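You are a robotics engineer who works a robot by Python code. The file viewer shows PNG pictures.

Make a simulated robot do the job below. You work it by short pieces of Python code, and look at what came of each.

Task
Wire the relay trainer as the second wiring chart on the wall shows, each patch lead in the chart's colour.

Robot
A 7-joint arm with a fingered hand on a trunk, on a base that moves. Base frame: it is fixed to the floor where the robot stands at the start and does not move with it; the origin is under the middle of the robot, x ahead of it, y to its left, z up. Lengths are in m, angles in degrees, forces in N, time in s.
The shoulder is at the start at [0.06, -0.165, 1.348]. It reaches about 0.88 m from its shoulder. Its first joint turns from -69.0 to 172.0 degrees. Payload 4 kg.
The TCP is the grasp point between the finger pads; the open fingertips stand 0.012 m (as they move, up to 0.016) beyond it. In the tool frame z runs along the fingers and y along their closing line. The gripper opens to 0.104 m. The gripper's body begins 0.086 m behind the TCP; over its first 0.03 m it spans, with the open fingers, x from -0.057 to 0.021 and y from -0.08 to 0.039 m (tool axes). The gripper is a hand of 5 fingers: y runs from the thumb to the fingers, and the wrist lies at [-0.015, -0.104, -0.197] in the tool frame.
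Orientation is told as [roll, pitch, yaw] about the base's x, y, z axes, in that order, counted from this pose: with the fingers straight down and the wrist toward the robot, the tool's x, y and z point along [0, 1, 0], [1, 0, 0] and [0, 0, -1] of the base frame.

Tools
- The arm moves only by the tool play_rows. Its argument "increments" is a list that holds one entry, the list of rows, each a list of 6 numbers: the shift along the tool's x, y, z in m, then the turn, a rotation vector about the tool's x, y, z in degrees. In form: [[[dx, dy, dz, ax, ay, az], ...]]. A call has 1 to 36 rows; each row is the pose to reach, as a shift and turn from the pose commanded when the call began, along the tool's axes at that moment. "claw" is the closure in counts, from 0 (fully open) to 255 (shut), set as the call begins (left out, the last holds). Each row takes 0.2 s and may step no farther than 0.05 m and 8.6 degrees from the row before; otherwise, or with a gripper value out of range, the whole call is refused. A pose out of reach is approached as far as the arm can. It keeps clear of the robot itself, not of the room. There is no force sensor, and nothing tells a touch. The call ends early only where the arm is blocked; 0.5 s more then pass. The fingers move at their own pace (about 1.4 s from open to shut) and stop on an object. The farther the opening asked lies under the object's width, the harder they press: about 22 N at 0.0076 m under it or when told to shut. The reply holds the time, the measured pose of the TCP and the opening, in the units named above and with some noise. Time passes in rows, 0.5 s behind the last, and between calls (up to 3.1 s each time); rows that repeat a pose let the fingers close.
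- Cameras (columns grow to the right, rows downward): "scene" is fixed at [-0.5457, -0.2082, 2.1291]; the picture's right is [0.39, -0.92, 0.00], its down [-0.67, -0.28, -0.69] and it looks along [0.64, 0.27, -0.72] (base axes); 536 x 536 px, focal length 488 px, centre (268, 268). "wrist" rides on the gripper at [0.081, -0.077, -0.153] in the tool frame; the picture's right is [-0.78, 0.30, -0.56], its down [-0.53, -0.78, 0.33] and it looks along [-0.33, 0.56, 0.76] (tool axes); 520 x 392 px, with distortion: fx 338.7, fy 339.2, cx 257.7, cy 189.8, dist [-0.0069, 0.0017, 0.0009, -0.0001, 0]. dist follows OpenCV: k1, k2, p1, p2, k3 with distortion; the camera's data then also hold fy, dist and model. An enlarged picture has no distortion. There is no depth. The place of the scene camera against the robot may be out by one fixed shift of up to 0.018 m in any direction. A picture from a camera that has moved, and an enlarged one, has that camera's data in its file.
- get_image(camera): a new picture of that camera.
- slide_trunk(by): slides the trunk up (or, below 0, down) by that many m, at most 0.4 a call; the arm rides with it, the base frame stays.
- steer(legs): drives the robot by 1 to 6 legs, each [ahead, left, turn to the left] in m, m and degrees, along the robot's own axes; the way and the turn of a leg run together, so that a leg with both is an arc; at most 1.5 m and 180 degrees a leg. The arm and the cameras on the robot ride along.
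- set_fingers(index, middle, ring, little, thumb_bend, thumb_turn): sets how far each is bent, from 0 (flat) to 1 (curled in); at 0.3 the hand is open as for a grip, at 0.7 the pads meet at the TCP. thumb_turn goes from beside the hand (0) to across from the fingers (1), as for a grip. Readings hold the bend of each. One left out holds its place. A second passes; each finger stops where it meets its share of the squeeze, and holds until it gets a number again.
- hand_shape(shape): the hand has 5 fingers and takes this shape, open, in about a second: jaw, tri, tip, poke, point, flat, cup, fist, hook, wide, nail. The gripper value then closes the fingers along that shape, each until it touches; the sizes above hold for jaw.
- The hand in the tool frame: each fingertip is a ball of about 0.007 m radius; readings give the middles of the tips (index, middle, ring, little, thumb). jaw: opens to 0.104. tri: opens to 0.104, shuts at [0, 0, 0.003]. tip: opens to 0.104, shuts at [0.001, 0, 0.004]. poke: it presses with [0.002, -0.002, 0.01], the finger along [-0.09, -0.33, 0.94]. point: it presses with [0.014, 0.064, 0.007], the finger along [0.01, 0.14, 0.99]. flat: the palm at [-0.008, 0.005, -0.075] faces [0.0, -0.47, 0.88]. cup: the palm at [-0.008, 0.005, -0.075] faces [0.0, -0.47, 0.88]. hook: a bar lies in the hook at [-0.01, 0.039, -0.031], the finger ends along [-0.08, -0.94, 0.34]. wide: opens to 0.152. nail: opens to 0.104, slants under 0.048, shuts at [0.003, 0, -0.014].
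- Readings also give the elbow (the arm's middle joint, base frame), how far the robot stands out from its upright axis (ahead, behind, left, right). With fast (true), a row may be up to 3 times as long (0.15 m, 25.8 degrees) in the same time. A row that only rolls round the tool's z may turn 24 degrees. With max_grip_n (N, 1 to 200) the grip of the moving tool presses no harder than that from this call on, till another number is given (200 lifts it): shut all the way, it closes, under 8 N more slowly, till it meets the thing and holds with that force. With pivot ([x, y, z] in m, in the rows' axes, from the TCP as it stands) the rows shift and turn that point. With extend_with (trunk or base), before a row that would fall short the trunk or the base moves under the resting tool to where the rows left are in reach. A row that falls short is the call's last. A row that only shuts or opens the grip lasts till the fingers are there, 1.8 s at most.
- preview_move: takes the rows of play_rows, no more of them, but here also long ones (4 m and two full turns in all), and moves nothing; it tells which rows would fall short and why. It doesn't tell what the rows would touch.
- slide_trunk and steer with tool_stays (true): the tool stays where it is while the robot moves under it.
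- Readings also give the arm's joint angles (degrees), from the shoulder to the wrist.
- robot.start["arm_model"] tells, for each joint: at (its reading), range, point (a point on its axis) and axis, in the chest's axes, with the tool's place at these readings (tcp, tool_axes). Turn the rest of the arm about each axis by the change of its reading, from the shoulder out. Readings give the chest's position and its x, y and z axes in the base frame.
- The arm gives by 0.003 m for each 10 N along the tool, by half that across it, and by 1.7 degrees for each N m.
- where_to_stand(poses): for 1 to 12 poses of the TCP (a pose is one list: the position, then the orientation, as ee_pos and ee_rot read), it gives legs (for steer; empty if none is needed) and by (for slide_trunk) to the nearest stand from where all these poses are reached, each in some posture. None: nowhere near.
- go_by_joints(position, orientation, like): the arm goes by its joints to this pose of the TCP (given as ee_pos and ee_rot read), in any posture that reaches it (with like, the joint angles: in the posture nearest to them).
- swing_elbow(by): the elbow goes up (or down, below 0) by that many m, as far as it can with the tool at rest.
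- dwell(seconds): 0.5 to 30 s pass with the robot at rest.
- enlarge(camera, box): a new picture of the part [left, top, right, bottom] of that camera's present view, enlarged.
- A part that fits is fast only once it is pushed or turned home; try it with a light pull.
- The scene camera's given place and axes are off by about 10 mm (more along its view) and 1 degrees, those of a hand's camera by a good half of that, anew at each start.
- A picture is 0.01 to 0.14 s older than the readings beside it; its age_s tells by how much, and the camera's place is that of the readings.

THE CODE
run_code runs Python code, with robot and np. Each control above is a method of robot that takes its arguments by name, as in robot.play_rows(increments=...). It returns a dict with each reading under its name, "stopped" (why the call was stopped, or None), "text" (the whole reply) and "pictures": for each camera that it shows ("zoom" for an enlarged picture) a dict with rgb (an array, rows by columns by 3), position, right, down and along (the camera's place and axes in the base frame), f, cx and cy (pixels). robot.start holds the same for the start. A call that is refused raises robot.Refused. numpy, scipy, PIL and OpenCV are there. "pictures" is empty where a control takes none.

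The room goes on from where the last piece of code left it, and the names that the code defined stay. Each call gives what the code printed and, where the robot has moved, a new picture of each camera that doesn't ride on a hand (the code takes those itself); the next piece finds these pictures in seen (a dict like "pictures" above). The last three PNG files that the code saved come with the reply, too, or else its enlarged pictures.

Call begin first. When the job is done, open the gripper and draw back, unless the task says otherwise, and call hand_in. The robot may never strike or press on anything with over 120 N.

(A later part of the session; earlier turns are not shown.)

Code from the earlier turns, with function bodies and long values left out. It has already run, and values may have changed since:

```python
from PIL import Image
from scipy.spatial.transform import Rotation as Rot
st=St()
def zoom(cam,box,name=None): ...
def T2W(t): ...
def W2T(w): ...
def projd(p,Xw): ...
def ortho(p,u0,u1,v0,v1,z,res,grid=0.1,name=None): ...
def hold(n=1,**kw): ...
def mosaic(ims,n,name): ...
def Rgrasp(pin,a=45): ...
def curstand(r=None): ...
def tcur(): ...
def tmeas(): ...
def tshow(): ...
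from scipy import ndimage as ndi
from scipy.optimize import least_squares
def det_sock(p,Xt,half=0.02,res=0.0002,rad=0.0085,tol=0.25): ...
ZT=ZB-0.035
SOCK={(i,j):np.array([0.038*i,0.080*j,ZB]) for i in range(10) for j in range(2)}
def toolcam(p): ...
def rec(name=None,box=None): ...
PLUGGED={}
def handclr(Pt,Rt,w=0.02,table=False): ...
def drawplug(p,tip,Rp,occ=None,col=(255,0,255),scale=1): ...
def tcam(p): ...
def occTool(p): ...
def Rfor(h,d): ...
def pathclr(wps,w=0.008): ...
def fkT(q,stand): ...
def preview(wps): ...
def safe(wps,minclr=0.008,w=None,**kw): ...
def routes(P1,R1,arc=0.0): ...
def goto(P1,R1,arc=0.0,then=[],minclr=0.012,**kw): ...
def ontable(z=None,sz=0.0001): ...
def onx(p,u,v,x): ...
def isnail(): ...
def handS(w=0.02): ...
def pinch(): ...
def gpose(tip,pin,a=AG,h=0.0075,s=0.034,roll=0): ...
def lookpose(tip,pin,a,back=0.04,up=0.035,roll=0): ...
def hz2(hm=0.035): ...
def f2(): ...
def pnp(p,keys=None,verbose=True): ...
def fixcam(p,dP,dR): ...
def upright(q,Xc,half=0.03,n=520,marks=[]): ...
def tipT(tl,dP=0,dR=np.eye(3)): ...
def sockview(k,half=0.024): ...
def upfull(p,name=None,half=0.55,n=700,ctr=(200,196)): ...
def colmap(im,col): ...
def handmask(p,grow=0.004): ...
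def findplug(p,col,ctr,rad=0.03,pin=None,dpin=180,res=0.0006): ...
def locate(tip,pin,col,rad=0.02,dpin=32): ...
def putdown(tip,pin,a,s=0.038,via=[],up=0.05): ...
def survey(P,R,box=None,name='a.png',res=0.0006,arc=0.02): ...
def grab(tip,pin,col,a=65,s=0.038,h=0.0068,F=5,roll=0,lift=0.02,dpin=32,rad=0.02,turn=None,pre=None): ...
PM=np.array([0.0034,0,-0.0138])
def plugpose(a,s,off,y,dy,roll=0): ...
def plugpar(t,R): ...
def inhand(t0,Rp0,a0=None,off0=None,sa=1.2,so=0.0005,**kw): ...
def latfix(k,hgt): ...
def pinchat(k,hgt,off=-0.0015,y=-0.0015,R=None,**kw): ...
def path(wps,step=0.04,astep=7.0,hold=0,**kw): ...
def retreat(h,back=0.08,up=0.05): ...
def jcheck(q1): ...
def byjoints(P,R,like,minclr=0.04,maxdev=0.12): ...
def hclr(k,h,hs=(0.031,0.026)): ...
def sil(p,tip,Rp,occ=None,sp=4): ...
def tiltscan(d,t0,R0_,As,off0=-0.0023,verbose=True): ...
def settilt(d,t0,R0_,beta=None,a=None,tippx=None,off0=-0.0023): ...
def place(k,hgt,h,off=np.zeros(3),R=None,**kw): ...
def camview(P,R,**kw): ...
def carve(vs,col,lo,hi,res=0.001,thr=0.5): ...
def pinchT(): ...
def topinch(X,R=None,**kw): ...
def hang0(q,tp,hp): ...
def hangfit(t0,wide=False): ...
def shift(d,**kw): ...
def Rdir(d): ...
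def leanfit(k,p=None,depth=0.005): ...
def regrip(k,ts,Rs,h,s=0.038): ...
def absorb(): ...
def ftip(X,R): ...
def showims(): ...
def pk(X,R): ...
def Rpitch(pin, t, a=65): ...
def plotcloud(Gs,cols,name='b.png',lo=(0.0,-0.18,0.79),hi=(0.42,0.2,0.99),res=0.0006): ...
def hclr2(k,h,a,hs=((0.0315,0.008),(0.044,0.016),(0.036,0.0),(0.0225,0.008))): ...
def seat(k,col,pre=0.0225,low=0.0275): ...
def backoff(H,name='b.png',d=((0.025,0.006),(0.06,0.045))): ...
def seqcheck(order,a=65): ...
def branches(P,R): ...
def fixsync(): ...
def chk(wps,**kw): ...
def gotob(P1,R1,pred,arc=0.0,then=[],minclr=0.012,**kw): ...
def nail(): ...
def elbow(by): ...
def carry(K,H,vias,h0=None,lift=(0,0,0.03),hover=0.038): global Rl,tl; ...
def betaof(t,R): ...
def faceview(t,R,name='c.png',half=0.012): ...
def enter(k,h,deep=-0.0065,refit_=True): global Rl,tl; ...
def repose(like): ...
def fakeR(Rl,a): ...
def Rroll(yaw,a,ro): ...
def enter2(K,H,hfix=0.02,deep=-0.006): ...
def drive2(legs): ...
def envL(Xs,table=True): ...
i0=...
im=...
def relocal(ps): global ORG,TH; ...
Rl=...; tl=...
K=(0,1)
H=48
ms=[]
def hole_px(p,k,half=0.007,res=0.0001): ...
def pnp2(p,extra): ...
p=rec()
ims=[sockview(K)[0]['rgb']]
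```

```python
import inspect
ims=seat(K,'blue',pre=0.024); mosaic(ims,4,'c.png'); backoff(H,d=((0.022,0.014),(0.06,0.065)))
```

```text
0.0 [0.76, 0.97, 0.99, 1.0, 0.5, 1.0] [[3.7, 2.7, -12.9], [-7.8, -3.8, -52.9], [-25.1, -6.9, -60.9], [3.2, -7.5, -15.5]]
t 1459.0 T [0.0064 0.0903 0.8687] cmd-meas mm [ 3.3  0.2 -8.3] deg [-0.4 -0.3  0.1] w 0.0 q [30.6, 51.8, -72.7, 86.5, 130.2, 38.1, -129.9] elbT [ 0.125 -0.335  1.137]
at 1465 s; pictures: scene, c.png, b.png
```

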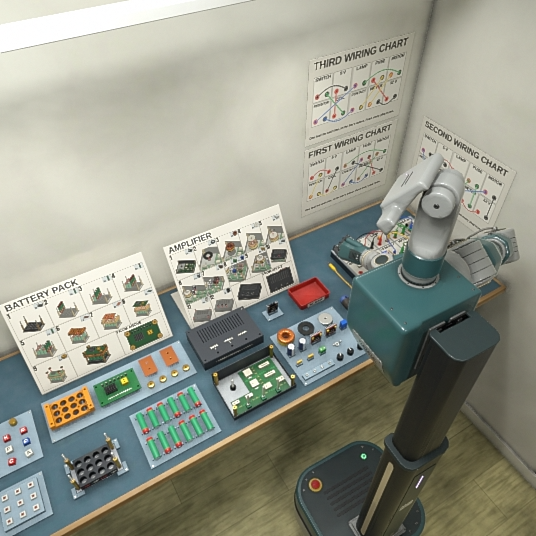

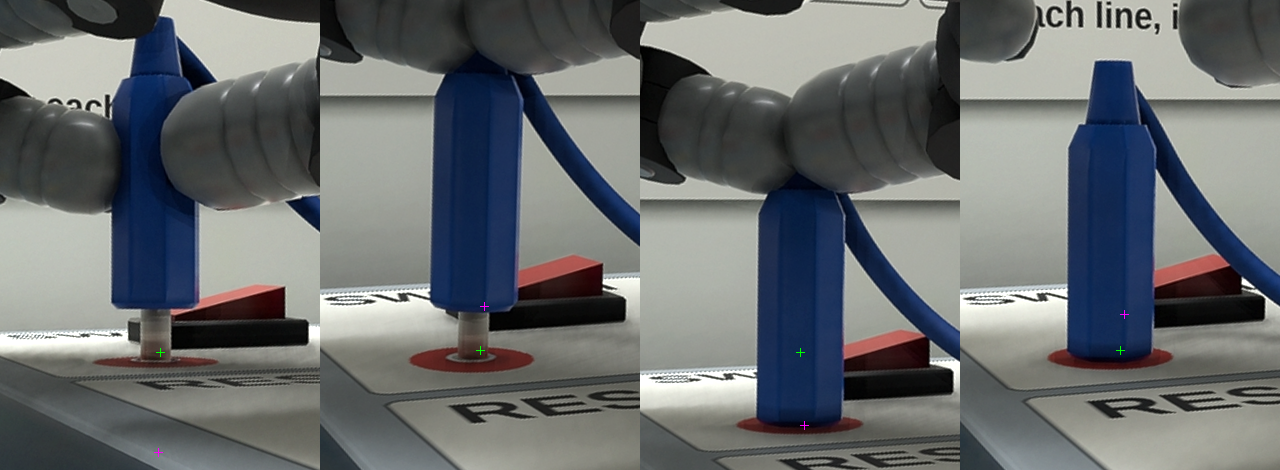

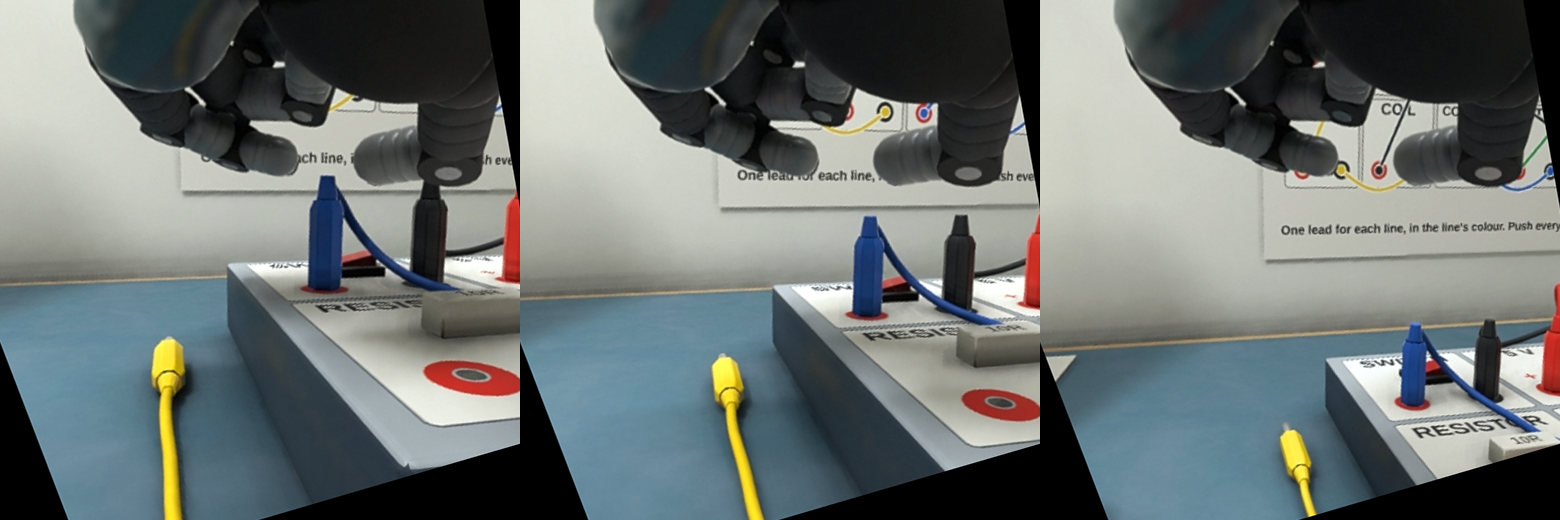

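```python
tshow()
```

```text
t 1464.6 T [-0.0329  0.0437  0.9397] cmd-meas mm [2.4 2.2 0.2] deg [ 0.1 -0.2 -0.1] w 0.021 q [31.3, 59.6, -73.9, 109.0, 143.2, 49.7, -144.3] elbT [ 0.153 -0.351  1.17 ]
at 1465 s; pictures: none, as the robot has not moved
```

```python
st.dP=np.zeros(3); st.dR=np.eye(3)
P0,R0c=tcur(); print(safe([(P0+[-0.02,-0.03,0.06],R0c)],step=0.02))
P,R=lookpose(np.array([0.01,-0.09,ZT+0.0055]),95,65,back=0.04,up=0.16)
print(P); ok=goto(P,R,minclr=0.02); tshow()
p=rec(); i0=upfull(p,n=620)['rgb']; im=ortho(p,-0.16,0.2,-0.28,0.08,ZT+0.0055,0.0006,grid=0.05); mosaic([i0,im],2,'b.png')
```

```text
True
[ 0.0161 -0.1601  0.9532]
t 1472.5 T [ 0.0131 -0.1604  0.9529] cmd-meas mm [3.  0.3 0.3] deg [-0.2 -0.1 -0.3] w 0.021 q [-25.3, 29.0, -2.7, 138.4, 163.3, 94.1, -72.5] elbT [ 0.027 -0.559  1.049] 
Traceback (most recent call last):
  File "code232", line 5, in <module>
    p=rec(); i0=upfull(p,n=620)['rgb']; im=ortho(p,-0.16,0.2,-0.28,0.08,ZT+0.0055,0.0006,grid=0.05); mosaic([i0,im],2,'b.png')
                                                                                                     ~~~~~~^^^^^^^^^^^^^^^^^^^
  File "code11", line 19, in mosaic
    Image.fromarray(np.vstack([np.hstack(ims[i:i+n]) for i in range(0,len(ims),n)])).save(name)
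                               ~~~~~~~~~^^^^^^^^^^^^
ValueError: all the input array dimensions except for the concatenation axis must match exactly, but along dimension 0, the array at index 0 has size 620 and the array at index 1 has size 601
at 1472 s; pictures: scene
```

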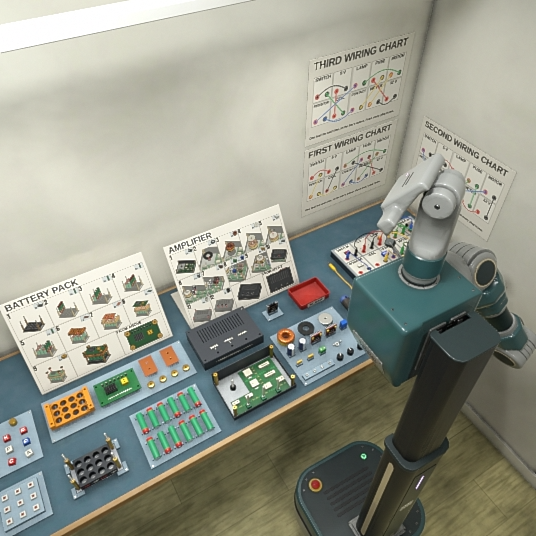

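```python
Image.fromarray(i0).save('b.png'); Image.fromarray(im).save('c.png')
```

```text
at 1472 s; pictures: b.png, c.png
```

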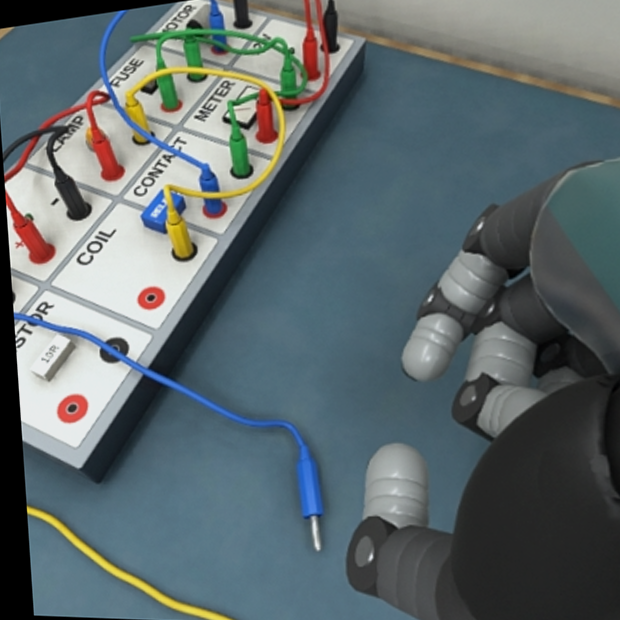

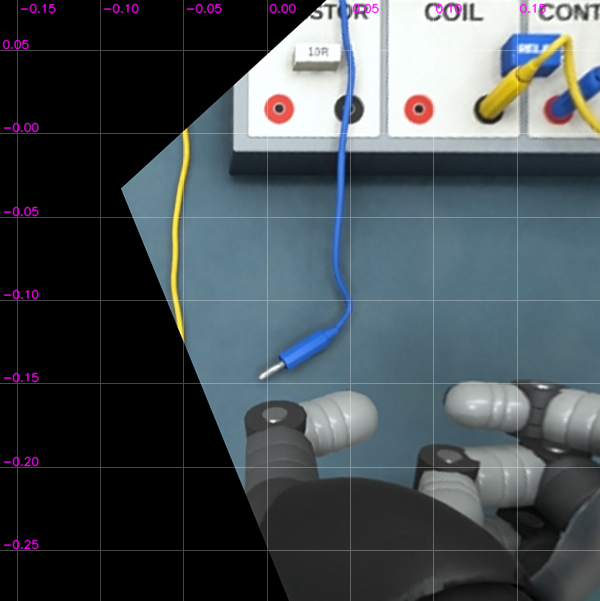

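```python
sc,tip,pin=findplug(p,'blue',(0.02,-0.13),0.03); print(sc,tip,pin)
P,R=gpose(tip,pin,65); print(handclr(P,R,0.021).min())
```

```text
1.0161073 [-0.0048 -0.1465  0.8055] 212
0.032791830902248284
at 1472 s; pictures: none, as the robot has not moved
```

```python
print(branches(P,R))
Pl,Rl_=lookpose(tip,pin,65,back=0.035,up=0.045); print(branches(Pl,Rl_))
for h in (30,40,50,60,70):
    Rh=Rfor(h,Rl[:,2]); print(h,hclr((1,0),h),branches(SOCK[(1,0)]+[0,0,0.03]-Rh@PM,Rh))
print(curstand())
```

```text
[([60, 67, -122, 77, 3, 32, 84], 25), ([32, 69, -81, 77, -28, 34, 105], 65), ([-5, 51, -14, 77, 103, -56, -53], 59), ([64, 4, 127, 77, -54, -94, -126], 19)]
[([72, 8, 128, 77, 117, 94, 54], 18), ([42, 73, -87, 77, -28, 39, 108], 60), ([-3, 55, -12, 77, 105, -60, -50], 54), ([72, 8, 128, 77, -63, -94, -126], 18)]
30 [15.8 27.  22.8] [([7, 50, -48, 96, 133, 52, -142], 30), ([-5, -11, 26, 96, -154, 16, 74], 10), ([-8, -3, 17, 96, 1, -14, -71], 20), ([33, 57, -86, 96, -39, -64, 54], 48)]
40 [16.7 30.9 24. ] [([9, 56, -54, 96, 127, 44, -133], 36), ([-9, 0, 20, 96, -136, 18, 67], 23), ([-13, 13, 8, 96, 9, -12, -65], 36), ([41, 60, -98, 96, -47, -58, 62], 48)]
50 [18.2 31.7 25.3] [([8, 59, -53, 94, 115, 33, -123], 48), ([-14, 21, 6, 94, -123, 11, 73], 40), ([-14, 29, -3, 94, 12, -5, -54], 50), ([33, 64, -88, 94, -60, -45, 67], 50)]
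60 [20.4 33.1 27.1] [([37, 66, -93, 91, 103, 39, -99], 53), ([-13, 41, -11, 91, -17, 4, -16], 53), ([-13, 21, 11, 91, 88, -24, -141], 31), ([37, 66, -93, 91, -77, -39, 81], 53)]
70 [21.5 35.1 28.8] [([33, 67, -87, 86, 79, 33, -80], 57), ([-9, 49, -19, 86, -11, 14, -18], 57), ([-9, 18, 18, 86, 92, -42, -151], 20), ([33, 67, -87, 86, -101, -33, 100], 57)]
(np.float64(-0.29860490873995504), np.float64(-0.5000100893509375), np.float64(88.31536019091102), np.float64(1.3271))
at 1472 s; pictures: none, as the robot has not moved
```

```python
ok=gotob(Pl+[0,0,0.06],Rl_,lambda q:q[5]>0 and q[4]<0,then=[(Pl,Rl_)],minclr=0.012); tshow()
if ok:
    st.a0=65; g=grab(tip,pin,'blue',F=18,h=0.0066)
    if g is not None: tl,Rl=g
    showims()
```

```text
route [ -8.  56.   0.  86. -80.  67. 139.] -0.085 
 route [  7.  75. -36.  86. -53.  47. 129.] -0.043 
 route [   1.   29.   26.   86. -110.   96.  136.] -0.098 
 route [ 37.  80. -75.  86. -38.  41. 120.] -0.011 
 route [  79.   78. -125.   86.  -21.   37.  109.] 0.029 would fall short: row 8, 9 (row 8: joint 6 at its end (1 is at the shoulder); short by 0.004 m and 1
NO ROUTE
t 1472.5 T [ 0.0131 -0.1604  0.9529] cmd-meas mm [3.  0.3 0.3] deg [-0.2 -0.1 -0.3] w 0.021 q [-25.3, 29.0, -2.7, 138.4, 163.3, 94.1, -72.5] elbT [ 0.027 -0.559  1.049]
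at 1472 s; pictures: scene
```

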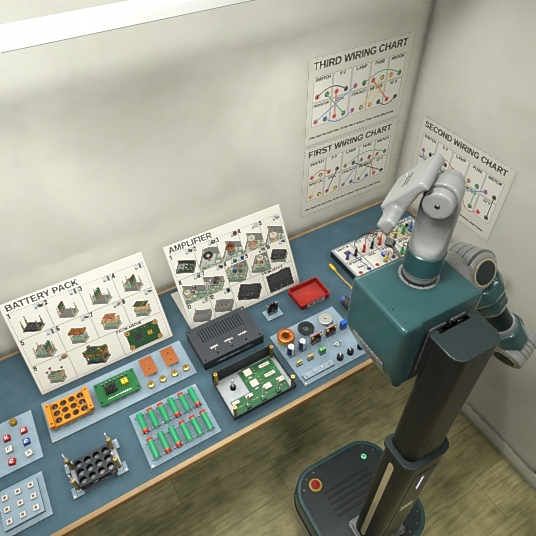

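```python
P0,R0c=tcur()
wps=[]
for s_ in np.linspace(0,1,7)[1:]:
    h_=95+(pin-95)*s_
    wps.append((P0+(Pl+[0,0,0.05]-P0)*s_,Rgrasp(h_,65)))
wps.append((Pl,Rl_)); Pg,Rg=gpose(tip,pin,65); 
print(pathclr(wps,0.021),preview(wps+[(Pg,Rg)]))
for w in wps: print(branches(*w))
```

```text
0.034851533228985376 would fall short: row 1, 2, 3, 4, 5, 6, 7, 8 (row 1: joint 5 at its end (1 is at the shoulder); short by 0.008 m and 10.0 degrees; another posture of the arm reaches the last pose; with extend_with the robot looks for a place from which the rows are in reach)
[([82, 82, -136, 136, 0, -74, 160], 8), ([39, 84, -91, 136, 0, -74, 154], 8)]
[([-62, 124, -10, 130, 161, 59, 8], 3), ([-25, 6, 30, 130, -159, 66, -146], 4), ([-50, 71, 7, 130, 1, -49, 119], 13), ([-52, 98, -6, 130, -11, -52, 155], 13)]
[([-47, 105, -16, 121, 148, 32, -14], 15), ([-42, 50, 18, 121, -141, 39, -128], 22), ([-42, 50, 18, 121, 39, -39, 52], 22), ([-22, 95, -33, 121, -20, -27, 147], 22)]
[([-39, 95, -15, 110, 120, 6, -7], 27), ([0, 0, 50, 110, -138, 95, 153], 18), ([-31, 44, 21, 110, 69, -49, 5], 33), ([30, 91, -80, 110, -10, -3, 120], 33)]
[([79, 4, 127, 98, 126, 97, 59], 17), ([20, 86, -64, 98, -34, 20, 130], 41), ([-19, 44, 18, 98, 83, -63, -22], 45), ([79, 4, 127, 98, -54, -97, -121], 17)]
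[([81, 8, 129, 85, 110, 94, 52], 17), ([35, 79, -73, 85, -38, 41, 119], 52), ([-6, 63, -11, 85, 110, -58, -45], 54), ([81, 8, 129, 85, -70, -94, -128], 17)]
[([72, 8, 128, 77, 117, 94, 54], 18), ([42, 73, -87, 77, -28, 39, 108], 60), ([-3, 55, -12, 77, 105, -60, -50], 54), ([72, 8, 128, 77, -63, -94, -126], 18)]
at 1472 s; pictures: scene
```

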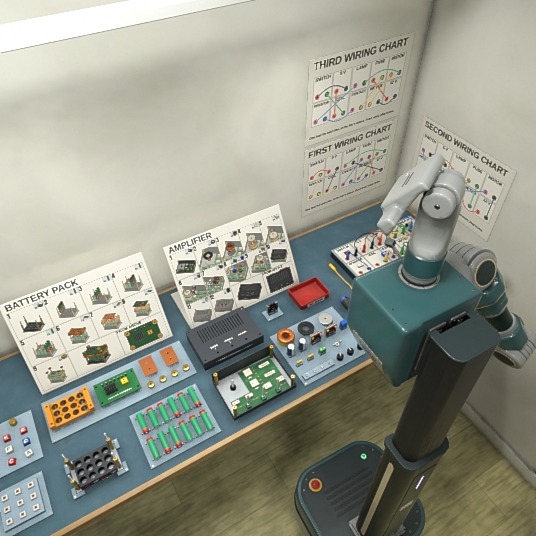

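```python
def tryvia(vias,endw,minclr=0.02):
    for V in vias:
        wps=V+endw; c=pathclr(wps,st.last['grip_width']); txt=preview(wps) if c>=minclr else ''
        print(round(c,3),txt[:130])
        if 'every row' in txt: return wps
    return None
c=[]
for X in ([0.05,0.02,1.02],[0.0,0.05,1.02],[0.1,-0.02,1.0]):
    for a_ in (45,65,25):
        X=np.array(X); Pe=Pl+[0,0,0.06]
        c.append([(X,Rgrasp(95,a_)),(X,Rgrasp(125,a_)),(X,Rgrasp(155,(a_+65)/2)),((X+Pe)/2,Rgrasp(185,65))])
wps=tryvia(c,[(Pl+[0,0,0.06],Rl_),(Pl,Rl_),(Pg,Rg)])
```

```text
0.033 would fall short: row 3, 4, 5, 6, 7, 8, 9, 10, 11, 12 (row 3: joint 5 at its end (1 is at the shoulder); short by 0.0 m and 9.0 de
0.033 would fall short: row 4, 5, 6, 7, 8, 9, 10, 11, 12 (row 4: the arm would meet the robot's body; short by 0.0 m and 5.0 degrees; an
0.033 every row is in reach
at 1472 s; pictures: scene
```

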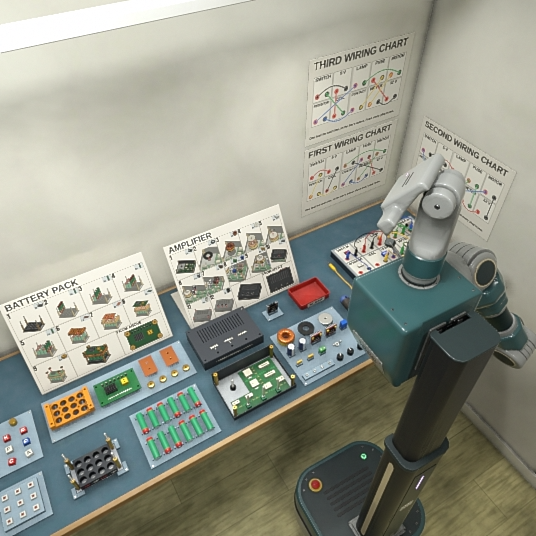

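```python
ok=safe(wps[:-1],minclr=0.012); tshow()
if ok:
    st.a0=65; g=grab(tip,pin,'blue',F=18,h=0.0066)
    if g is not None: tl,Rl=g
    showims(); tshow()
```

```text
t 1480.4 T [ 0.0487 -0.1141  0.8379] cmd-meas mm [1.9 2.3 0.3] deg [-0.2 -0.2  0.1] w 0.021 q [52.3, 73.4, -101.3, 79.2, 159.5, -36.1, -76.4] elbT [ 0.188 -0.366  1.251] 
look 0.93 [-0.0051 -0.146   0.8056] -147.5 moved 0.6 {'n': 165, 'inl': 0.95, 'med': 0.15}
near [-0.0044 -0.1451  0.8057] -147.5 {'n': 161, 'inl': 0.94, 'med': 0.26}
inhand a 65.2 s,off,y [39.2 -2.6 -2.8] dy -0.008 gap 19.8 sc 0.8 {'n': 174, 'inl': 0.82, 'med': 0.29}
t 1486.7 T [ 0.0215 -0.1281  0.8125] cmd-meas mm [ 2.5  2.4 -0.2] deg [-0.1 -0.3  0.1] w 0.0049 q [33.8, 71.3, -81.4, 80.9, 149.6, -33.4, -71.8] elbT [ 0.184 -0.379  1.221]
at 1487 s; pictures: scene, c.png
```

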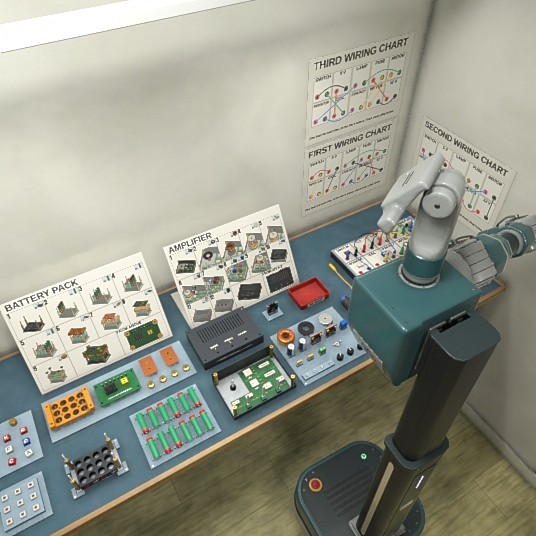

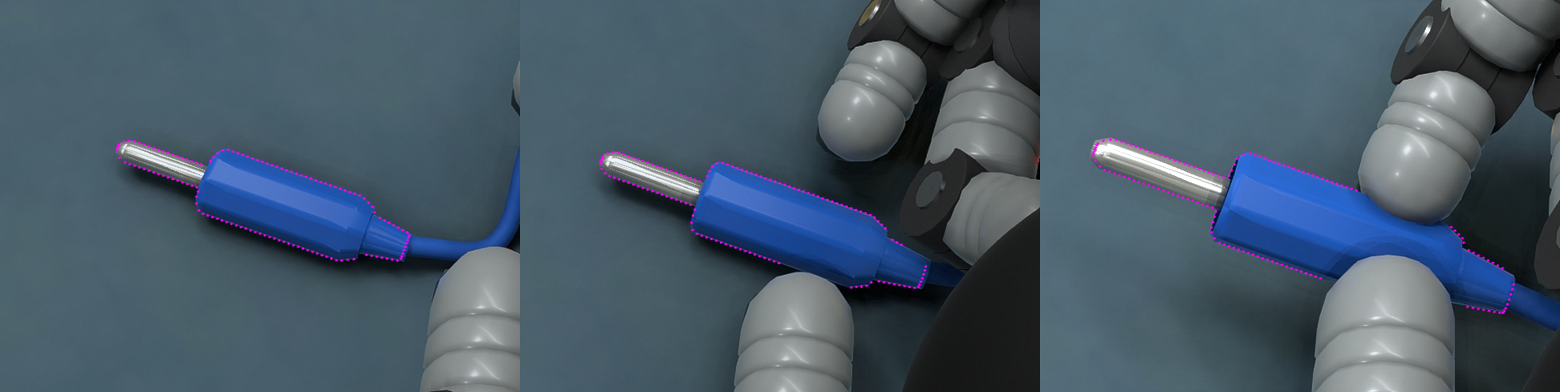

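```python
K=(1,0); H=50
carry(K,H,[(0.03,-0.075,0.875),(0.036,-0.03,0.88)],lift=(0,0.02,0.06))
```

```text
[(40, [14.8, 28.6, 22.4]), (45, [15.5, 29.0, 23.0]), (50, [16.4, 29.5, 23.8]), (55, [17.5, 30.1, 24.6]), (60, [18.7, 30.9, 25.6])]
t 1492.6 T [ 0.0329 -0.0665  0.9113] cmd-meas mm [2.3 2.1 0.2] deg [-0.1 -0.1 -0.2] w 0.0049 q [8.7, 73.1, -65.8, 114.9, -55.4, -48.9, 49.0] elbT [ 0.184 -0.429  1.216] 
inhand a 66.1 s,off,y [39.6 -2.2 -3.4] dy -0.002 gap 19.8 sc 0.77 {'n': 185, 'inl': 0.75, 'med': 0.39}
t 1494.6 T [0.0388 0.0088 0.9097] cmd-meas mm [4.2 2.5 0.5] deg [ 0.1 -0.2 -0. ] w 0.0049 q [16.8, 66.4, -62.6, 105.3, -47.2, -39.7, 41.8] elbT [ 0.171 -0.402  1.185] 
pnp [(0, 0), (1, 0), (2, 0)] d mm [-1.7  0.9  0.3] deg [0.06 0.21 0.08] res 0.08
inhand a 65.1 s,off,y [39.4 -2.3 -3. ] dy -0.008 gap 19.8 sc 0.75 {'n': 180, 'inl': 0.75, 'med': 0.35}
[16.4 29.5 23.8]
at 1495 s; pictures: scene, b.png, c.png
```

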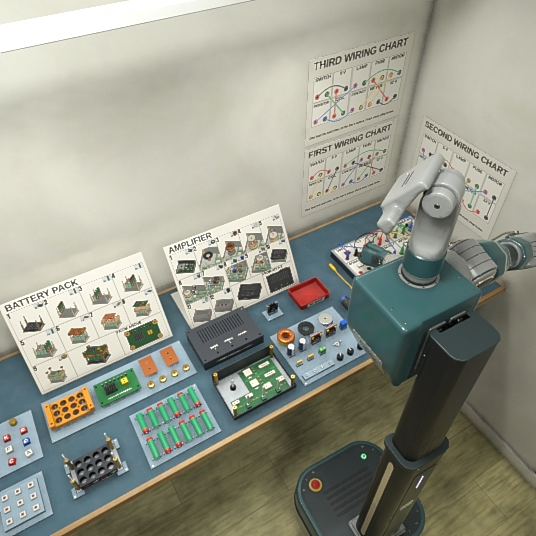

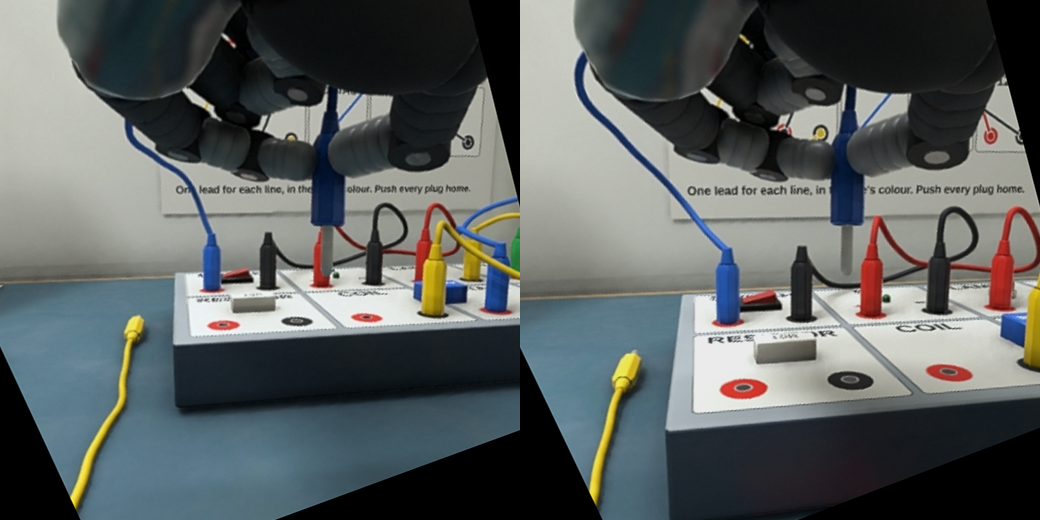

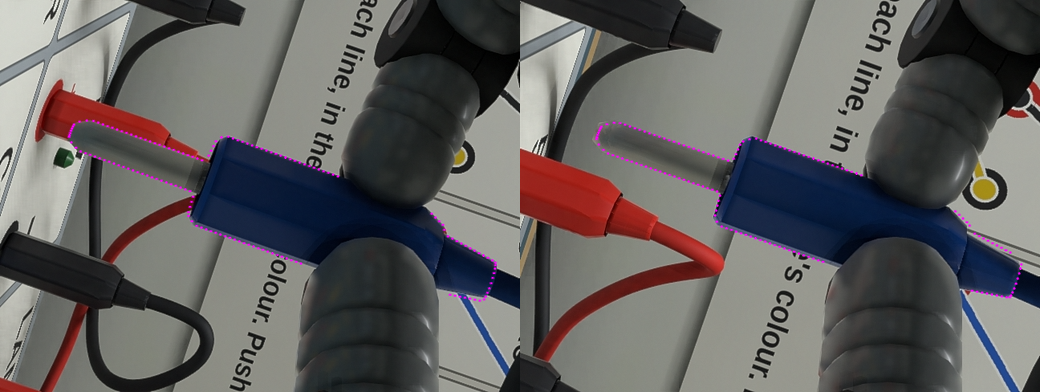

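```python
print(betaof(tl,Rl)); d=faceview(tl,Rl)
```

```text
-5.199757505229912
at 1495 s; pictures: c.png
```

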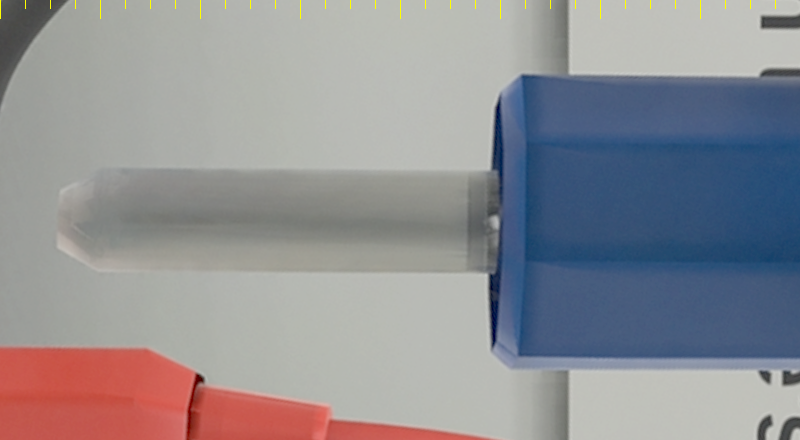

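```python
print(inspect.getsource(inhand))
t2,R2=settilt(st.ih,tl,Rl,beta=3.0); print(np.round((t2-tl)*1000,2), plugpar(t2,R2), plugpar(tl,Rl))
print(fakeR)
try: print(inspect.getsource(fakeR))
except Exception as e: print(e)
```

```text
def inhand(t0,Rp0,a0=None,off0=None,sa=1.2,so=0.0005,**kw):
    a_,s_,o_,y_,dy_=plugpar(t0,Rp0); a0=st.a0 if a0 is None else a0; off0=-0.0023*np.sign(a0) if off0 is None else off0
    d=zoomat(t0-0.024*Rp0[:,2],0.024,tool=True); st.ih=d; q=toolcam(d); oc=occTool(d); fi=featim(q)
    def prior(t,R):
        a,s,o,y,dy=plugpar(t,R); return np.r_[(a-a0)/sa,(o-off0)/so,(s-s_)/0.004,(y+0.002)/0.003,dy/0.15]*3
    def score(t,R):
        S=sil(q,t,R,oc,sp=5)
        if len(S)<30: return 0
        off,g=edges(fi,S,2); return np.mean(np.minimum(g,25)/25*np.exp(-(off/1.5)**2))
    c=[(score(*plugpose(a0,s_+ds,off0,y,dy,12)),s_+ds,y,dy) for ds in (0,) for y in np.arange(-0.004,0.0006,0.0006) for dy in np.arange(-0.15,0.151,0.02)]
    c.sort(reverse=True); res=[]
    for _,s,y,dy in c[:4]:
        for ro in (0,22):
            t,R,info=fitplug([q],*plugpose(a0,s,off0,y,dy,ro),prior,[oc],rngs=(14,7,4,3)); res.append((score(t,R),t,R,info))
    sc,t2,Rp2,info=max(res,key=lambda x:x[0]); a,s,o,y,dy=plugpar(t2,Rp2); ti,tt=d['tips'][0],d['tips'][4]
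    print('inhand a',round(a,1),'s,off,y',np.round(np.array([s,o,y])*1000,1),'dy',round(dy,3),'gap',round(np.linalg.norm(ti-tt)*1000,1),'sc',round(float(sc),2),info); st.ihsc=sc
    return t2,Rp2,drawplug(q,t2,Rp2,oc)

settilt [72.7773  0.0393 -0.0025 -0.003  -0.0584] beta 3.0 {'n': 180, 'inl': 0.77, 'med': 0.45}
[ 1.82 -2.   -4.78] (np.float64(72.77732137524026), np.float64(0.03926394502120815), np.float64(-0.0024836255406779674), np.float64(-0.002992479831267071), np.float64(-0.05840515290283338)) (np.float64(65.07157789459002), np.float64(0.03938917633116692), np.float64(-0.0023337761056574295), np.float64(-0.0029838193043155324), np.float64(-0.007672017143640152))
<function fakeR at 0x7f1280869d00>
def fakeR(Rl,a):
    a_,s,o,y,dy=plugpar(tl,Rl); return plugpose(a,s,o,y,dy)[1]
at 1495 s; pictures: none, as the robot has not moved
```

```python
tl,Rl=t2,R2; st.a0=plugpar(tl,Rl)[0]; print(hclr(K,H))
q=toolcam(st.ih); Image.fromarray(np.array(drawplug(q,tl,Rl,occTool(st.ih)))).resize((1040,784)).save('b.png')
R2_=Rfor(H,Rl[:,2]); print(preview([(SOCK[K]+[0,0,0.03]-R2_@tl,R2_),(SOCK[K]+[0,0,-0.018]-R2_@tl,R2_)]), handclr(SOCK[K]+[0,0,-0.018]-R2_@tl,R2_,0.008,table=True).min())
```

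```text
[17.3 30.6 24.5]
every row is in reach -0.0010824024688143967
at 1495 s; pictures: scene, b.png
```

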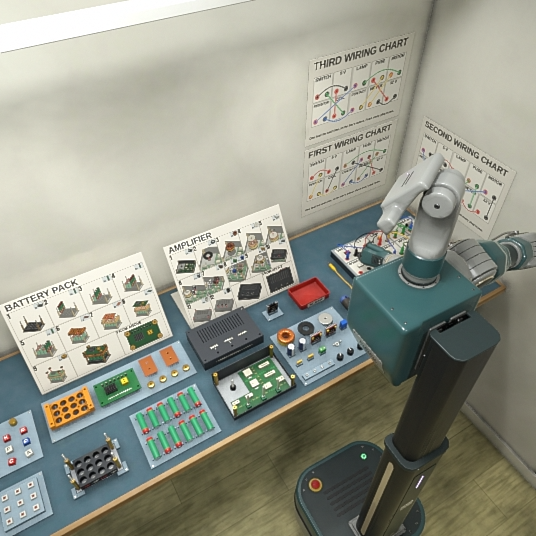

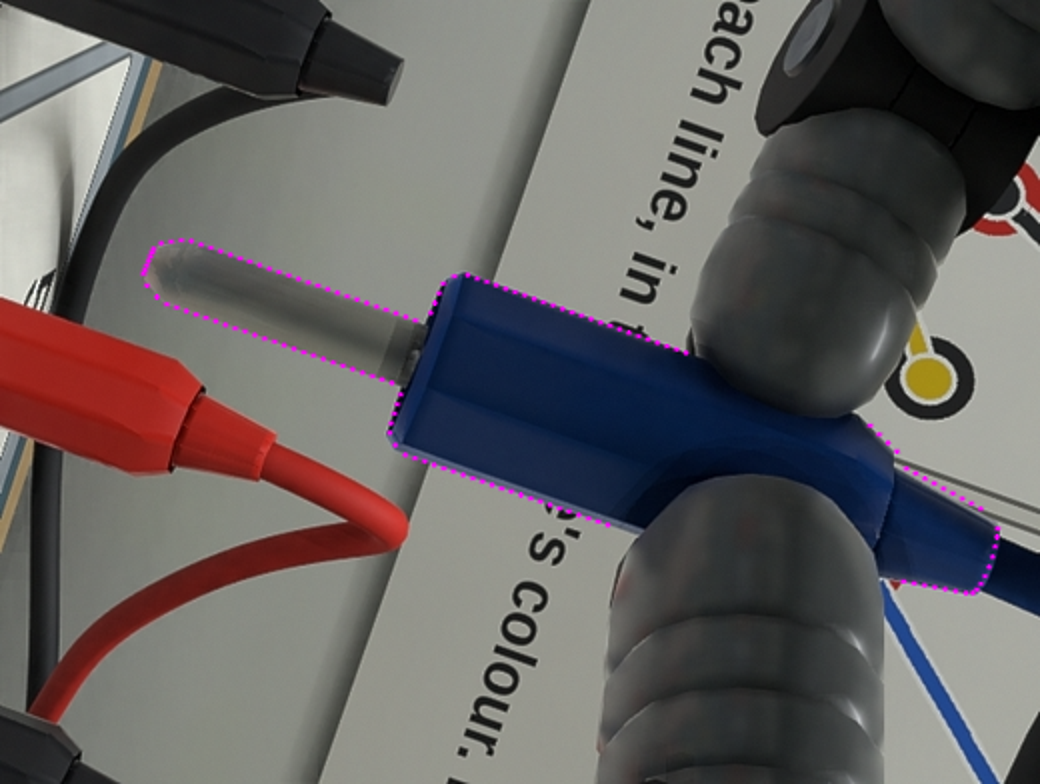

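```python
for a_ in (65,67,68,69,70,71):
    Rf=fakeR(Rl,a_); R2_=Rfor(H,Rf[:,2]); 
    c=handclr(SOCK[K]+[0,0,0.031]-R2_@PM,R2_,0.008,table=True); i=c.argmin()
    print(a_,round(c.min()*1000,1),handS(0.008)[i], np.round((handclr(SOCK[K]+[0,0,0.024]-R2_@PM,R2_,0.008,table=True)).min()*1000,1))
print(np.round((SOCK[K]+[0,0,-0.018]-R2_@tl)+R2_@PM-SOCK[K],4))
```

```text
65 19.4 [ 0.004   0.027  -0.017   0.0078] 13.4
67 19.3 [ 0.004   0.027  -0.017   0.0078] 13.3
68 19.3 [ 0.004   0.027  -0.017   0.0078] 13.3
69 19.0 [ 0.081 -0.077 -0.153  0.02 ] 12.0
70 16.2 [ 0.081 -0.077 -0.153  0.02 ] 9.2
71 13.5 [ 0.081 -0.077 -0.153  0.02 ] 6.5
[-0.0031  0.001   0.0213]
at 1495 s; pictures: none, as the robot has not moved
```

```python
Rtrue=Rl; Rl=fakeR(Rl,69.5); enter2(K,H)
```

```text
pnp [(0, 0), (1, 0), (2, 0)] d mm [-1.3  0.7  0.6] deg [0.03 0.1  0.36] res 0.2
latfix mm [-0.04 -0.04 -0.2 ]
t 1498.2 T [0.0433 0.0091 0.87  ] cmd-meas mm [2.6 2.9 0.3] deg [ 0.1 -0.1 -0.1] w 0.0049 q [12.5, 60.0, -61.5, 95.6, -64.3, -41.5, 54.4] elbT [ 0.152 -0.405  1.147] 
t 1499.1 T [0.0436 0.0111 0.869 ] cmd-meas mm [ 2.3  0.9 -2.7] deg [ 0.  -0.2 -0.1] w 0.0049 q [12.5, 59.6, -61.5, 94.9, -64.9, -41.3, 54.9] elbT [ 0.15  -0.404  1.146]
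at 1499 s; pictures: scene, c.png
```

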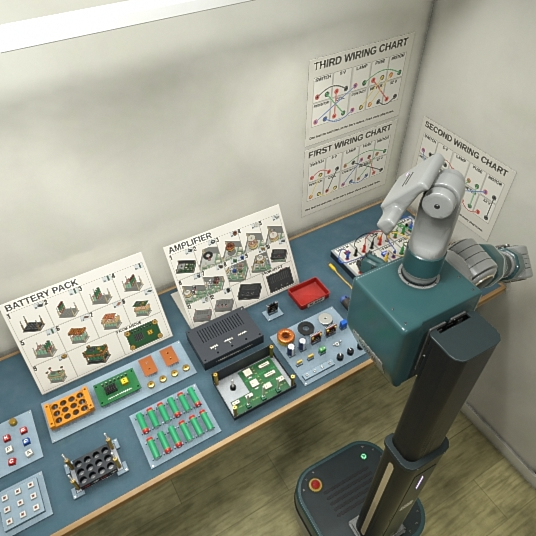

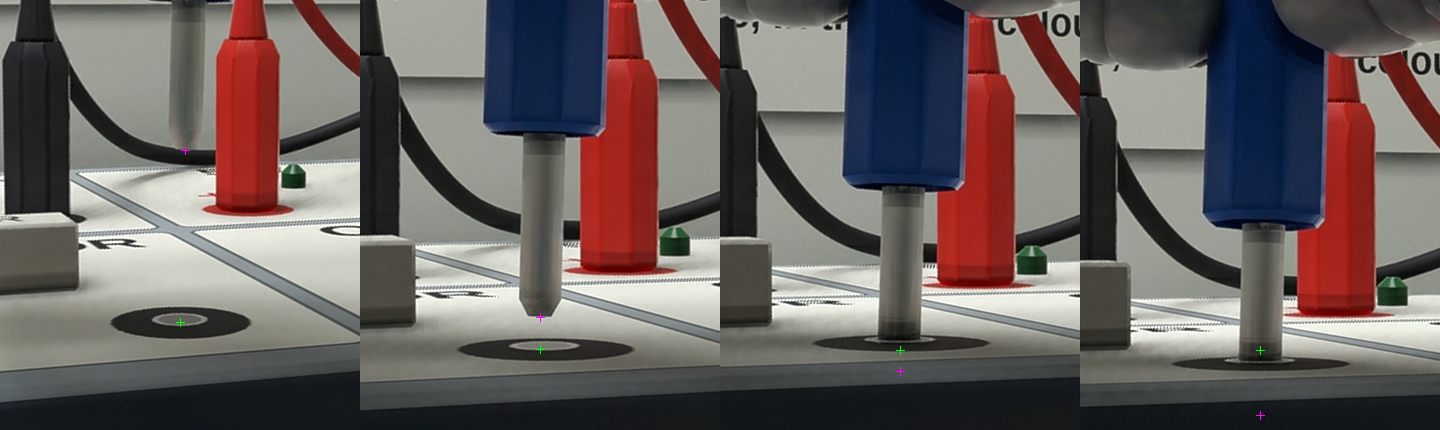

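```python
ims=seat(K,'blue',pre=0.0245); mosaic(ims,4,'c.png')
```

```text
0.0002 [0.77, 1.0, 1.0, 1.0, 0.99, 1.0] [[5.2, 2.0, -14.4], [-8.7, -3.5, -57.6], [-24.4, -6.4, -65.1], [2.9, -6.0, -16.4]]
t 1508.8 T [0.0451 0.0105 0.8691] cmd-meas mm [ 1.1 -0.4 -8.6] deg [-0.6 -0.3  0. ] w 0.0002 q [12.0, 59.4, -60.8, 94.6, -65.7, -41.2, 55.5] elbT [ 0.15  -0.405  1.144]
at 1512 s; pictures: scene, c.png
```

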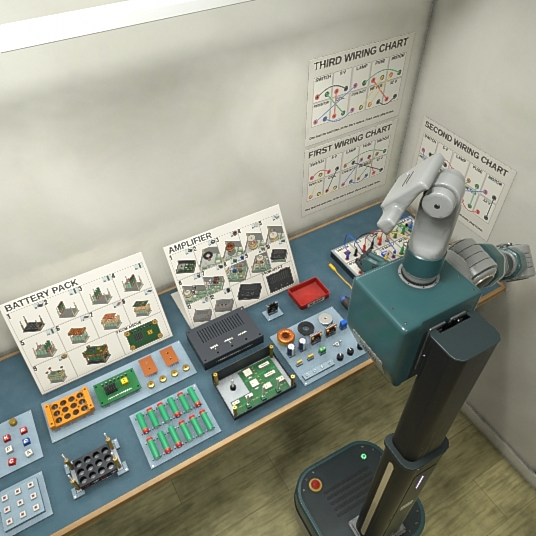

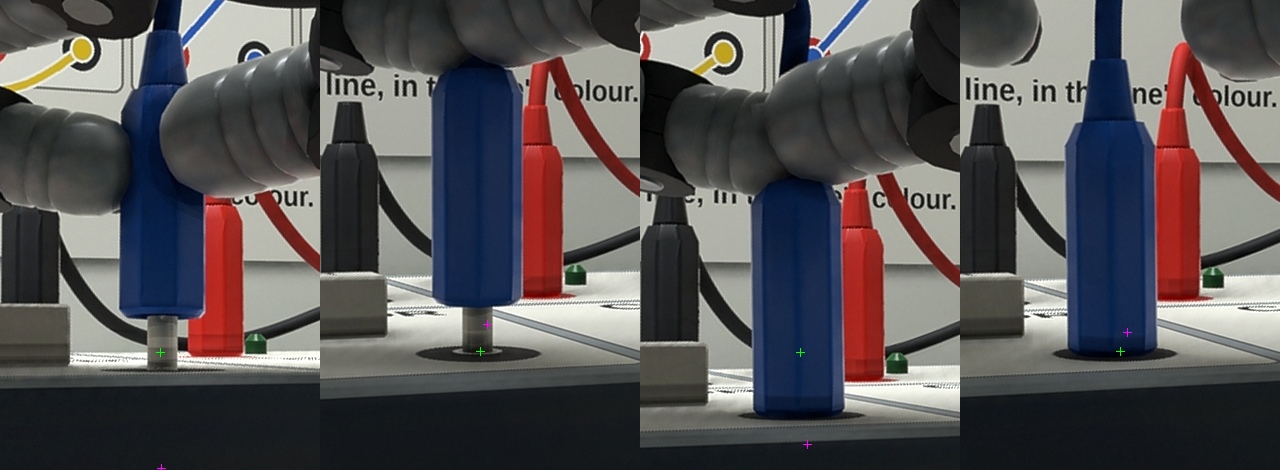

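```python
backoff(H,d=((0.025,0.004),(0.07,0.02)))
```

```text
at 1515 s; pictures: scene, b.png
```

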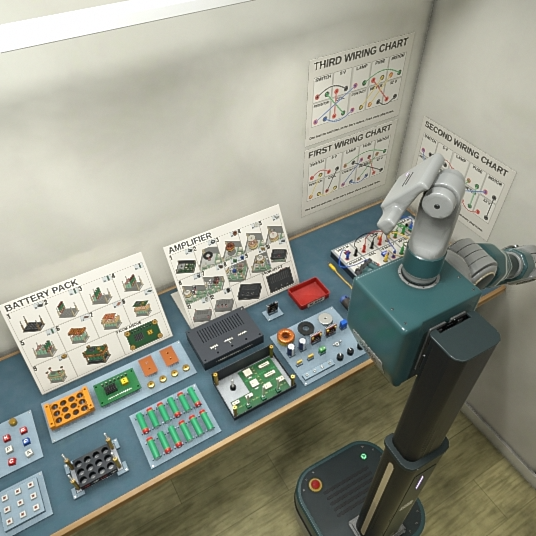

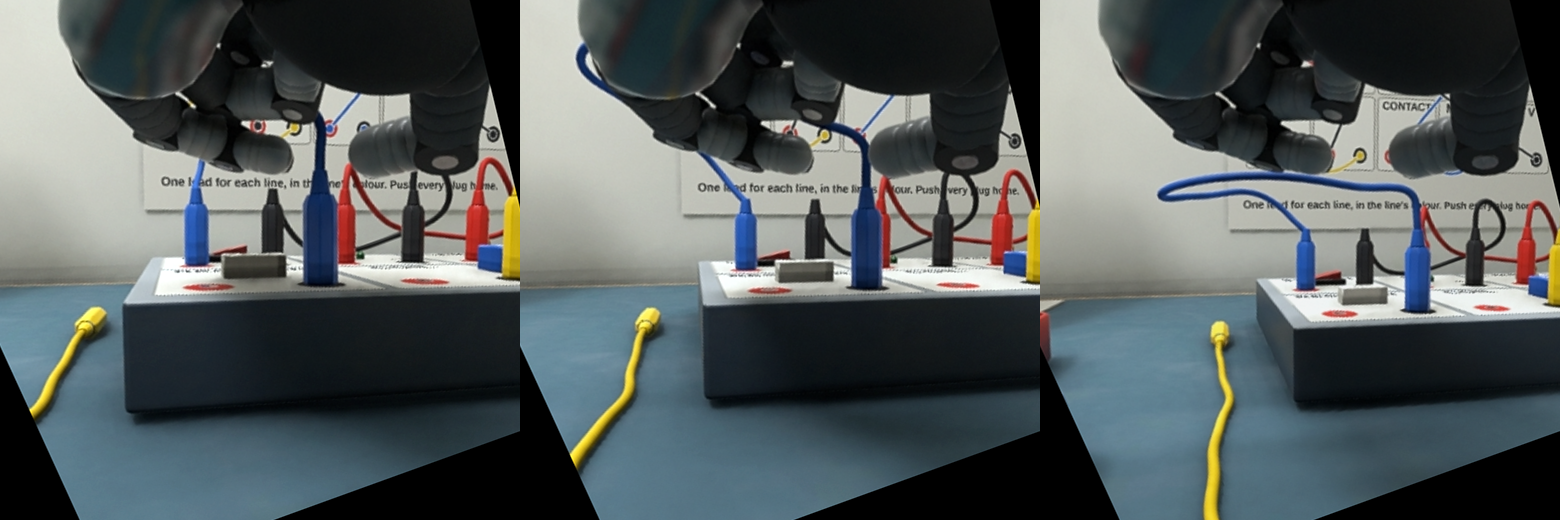

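```python
st.dP=np.zeros(3); st.dR=np.eye(3)
P0,R0c=tcur(); print(safe([(P0+[0.0,-0.04,0.07],R0c)],step=0.02))
P,R=lookpose(np.array([-0.03,0.07,ZT+0.0055]),110,50,back=0.04,up=0.18)
print(P,branches(P,R)); ok=goto(P,R,minclr=0.02); tshow()
p=rec(); Image.fromarray(upfull(p,n=700)['rgb']).save('b.png'); im=ortho(p,-0.2,0.16,-0.16,0.22,ZT+0.0055,0.0006,grid=0.05,name='c.png')
```

```text
True
[-0.0071  0.0072  0.9746] [([26, 65, -57, 120, 2, -74, 146], 23), ([11, 58, -37, 120, 0, -75, 135], 23)]
t 1522.0 T [-0.0103  0.0061  0.9758] cmd-meas mm [ 3.2  1.1 -1.2] deg [ 0.1 -0.1 -0. ] w 0.0215 q [2.1, 48.6, -23.8, 121.1, -3.7, -75.5, 124.2] elbT [ 0.116 -0.425  1.098]
at 1522 s; pictures: scene, b.png, c.png
```

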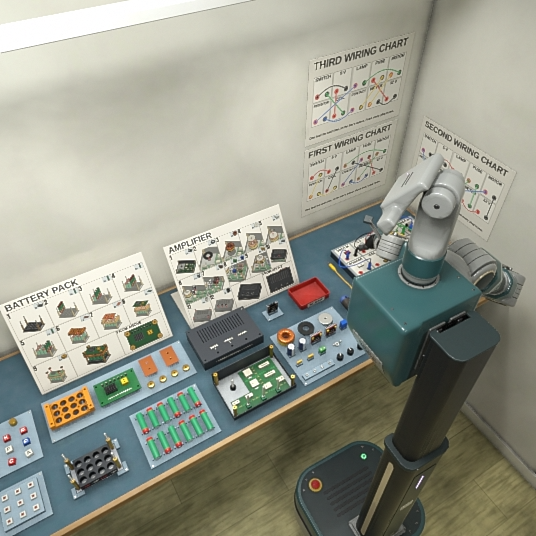

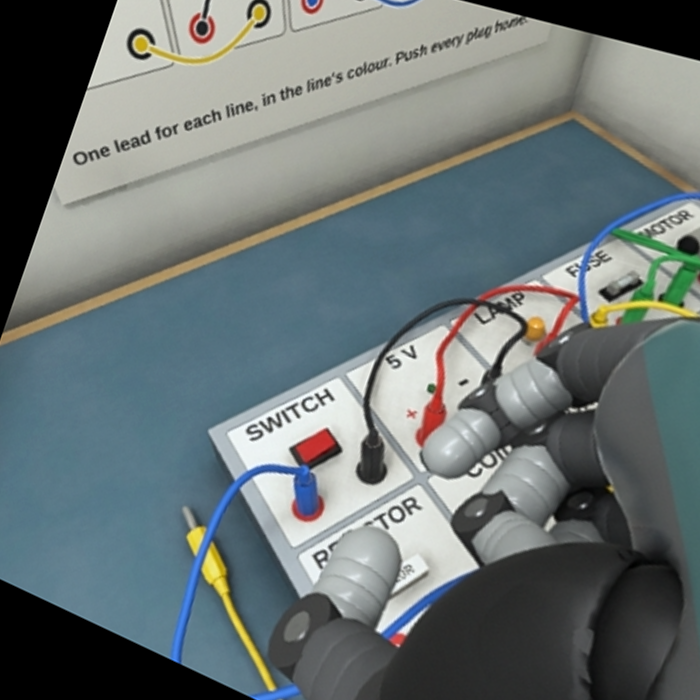

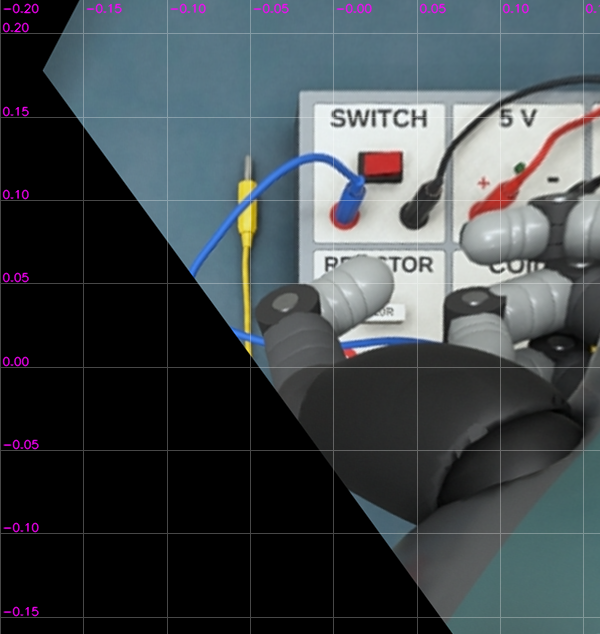

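```python
tip=np.array([-0.055,-0.24,ZT+0.0055]); pin=270
Pg,Rg=gpose(tip,pin,65); c=handclr(Pg,Rg,0.021); print(c.min(),handS(0.021)[c.argmin()]); print(branches(Pg,Rg))
Pl,Rl_=lookpose(tip,pin,65,back=0.035,up=0.045); print(branches(Pl,Rl_))
Hs=handS(0.021); X=Pg+Hs[:,:3]@Rg.T; m=X[:,0]-Hs[:,3]<-0.07
print(np.round(np.c_[X[m,0]-Hs[m,3],X[m,1],X[m,2]-Hs[m,3]-ZT],3))
zoom('scene',[290,240,400,350],'c.png')
```

```text
-0.011099999999999992 [ 0.007   0.0476 -0.035   0.0085]
[([70, -10, 131, 82, 91, 85, 17], 12), ([41, 59, -87, 82, -62, 61, 97], 53), ([33, 59, -76, 82, 113, -65, -81], 49), ([67, -13, 126, 82, -85, -89, -162], 9)]
[([78, -10, 133, 84, 84, 85, 21], 13), ([52, 60, -94, 84, -58, 64, 99], 50), ([44, 60, -82, 84, 117, -68, -78], 46), ([78, -10, 133, 84, -96, -85, -159], 12)]
[[-0.08  -0.206  0.   ]
 [-0.085 -0.206  0.001]
 [-0.091 -0.206  0.002]
 [-0.096 -0.206  0.002]
 [-0.101 -0.204  0.008]
 [-0.106 -0.203  0.014]
 [-0.111 -0.201  0.019]
 [-0.107 -0.197  0.03 ]
 [-0.103 -0.193  0.041]
 [-0.099 -0.188  0.053]
 [-0.077 -0.189  0.007]
 [-0.088 -0.19   0.006]
 [-0.098 -0.19   0.005]
 [-0.099 -0.184  0.018]
 [-0.099 -0.177  0.031]
 [-0.1   -0.171  0.044]
 [-0.075 -0.171  0.006]
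 [-0.086 -0.171  0.006]
 [-0.097 -0.171  0.005]
 [-0.097 -0.165  0.016]
 [-0.098 -0.158  0.027]
 [-0.098 -0.152  0.039]
 [-0.077 -0.153  0.009]
 [-0.086 -0.153  0.009]
 [-0.088 -0.146  0.017]
 [-0.09  -0.14   0.026]
 [-0.092 -0.134  0.035]
 [-0.093 -0.177  0.054]
 [-0.077 -0.171  0.062]
 [-0.091 -0.136  0.038]
 [-0.075 -0.135  0.047]]
at 1522 s; pictures: c.png
```

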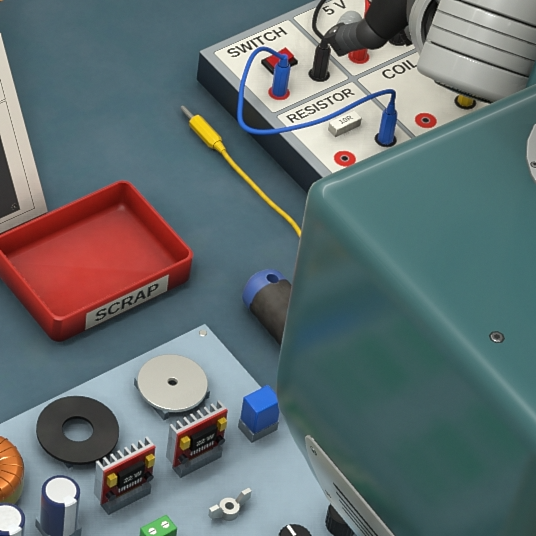

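```python
Pe=Pl+[0,0.02,0.10]
c=[]
for X in ([0.03,0.02,1.02],[0.0,0.05,1.02],[0.1,-0.02,1.0]):
    for a_ in (25,45,65):
        X=np.array(X)
        c.append([(X,Rgrasp(125,a_)),(X,Rgrasp(155,(a_+65)/2)),(X+(Pe-X)*0.3,Rgrasp(190,65)),(X+(Pe-X)*0.6,Rgrasp(230,65))])
wps=tryvia(c,[(Pe,Rl_),(Pl,Rl_)])
if wps is not None:
    ok=safe(wps[:-1],minclr=0.012); tshow()
    p=rec(); Image.fromarray(upfull(p,n=700)['rgb']).save('b.png'); im=ortho(p,-0.2,0.1,-0.34,-0.02,ZT+0.0055,0.0005,grid=0.02,name='c.png')
```

```text
0.015 
0.015 
0.015 
0.015 
0.015 
0.015 
0.015 
0.015 
0.015
at 1522 s; pictures: none, as the robot has not moved
```

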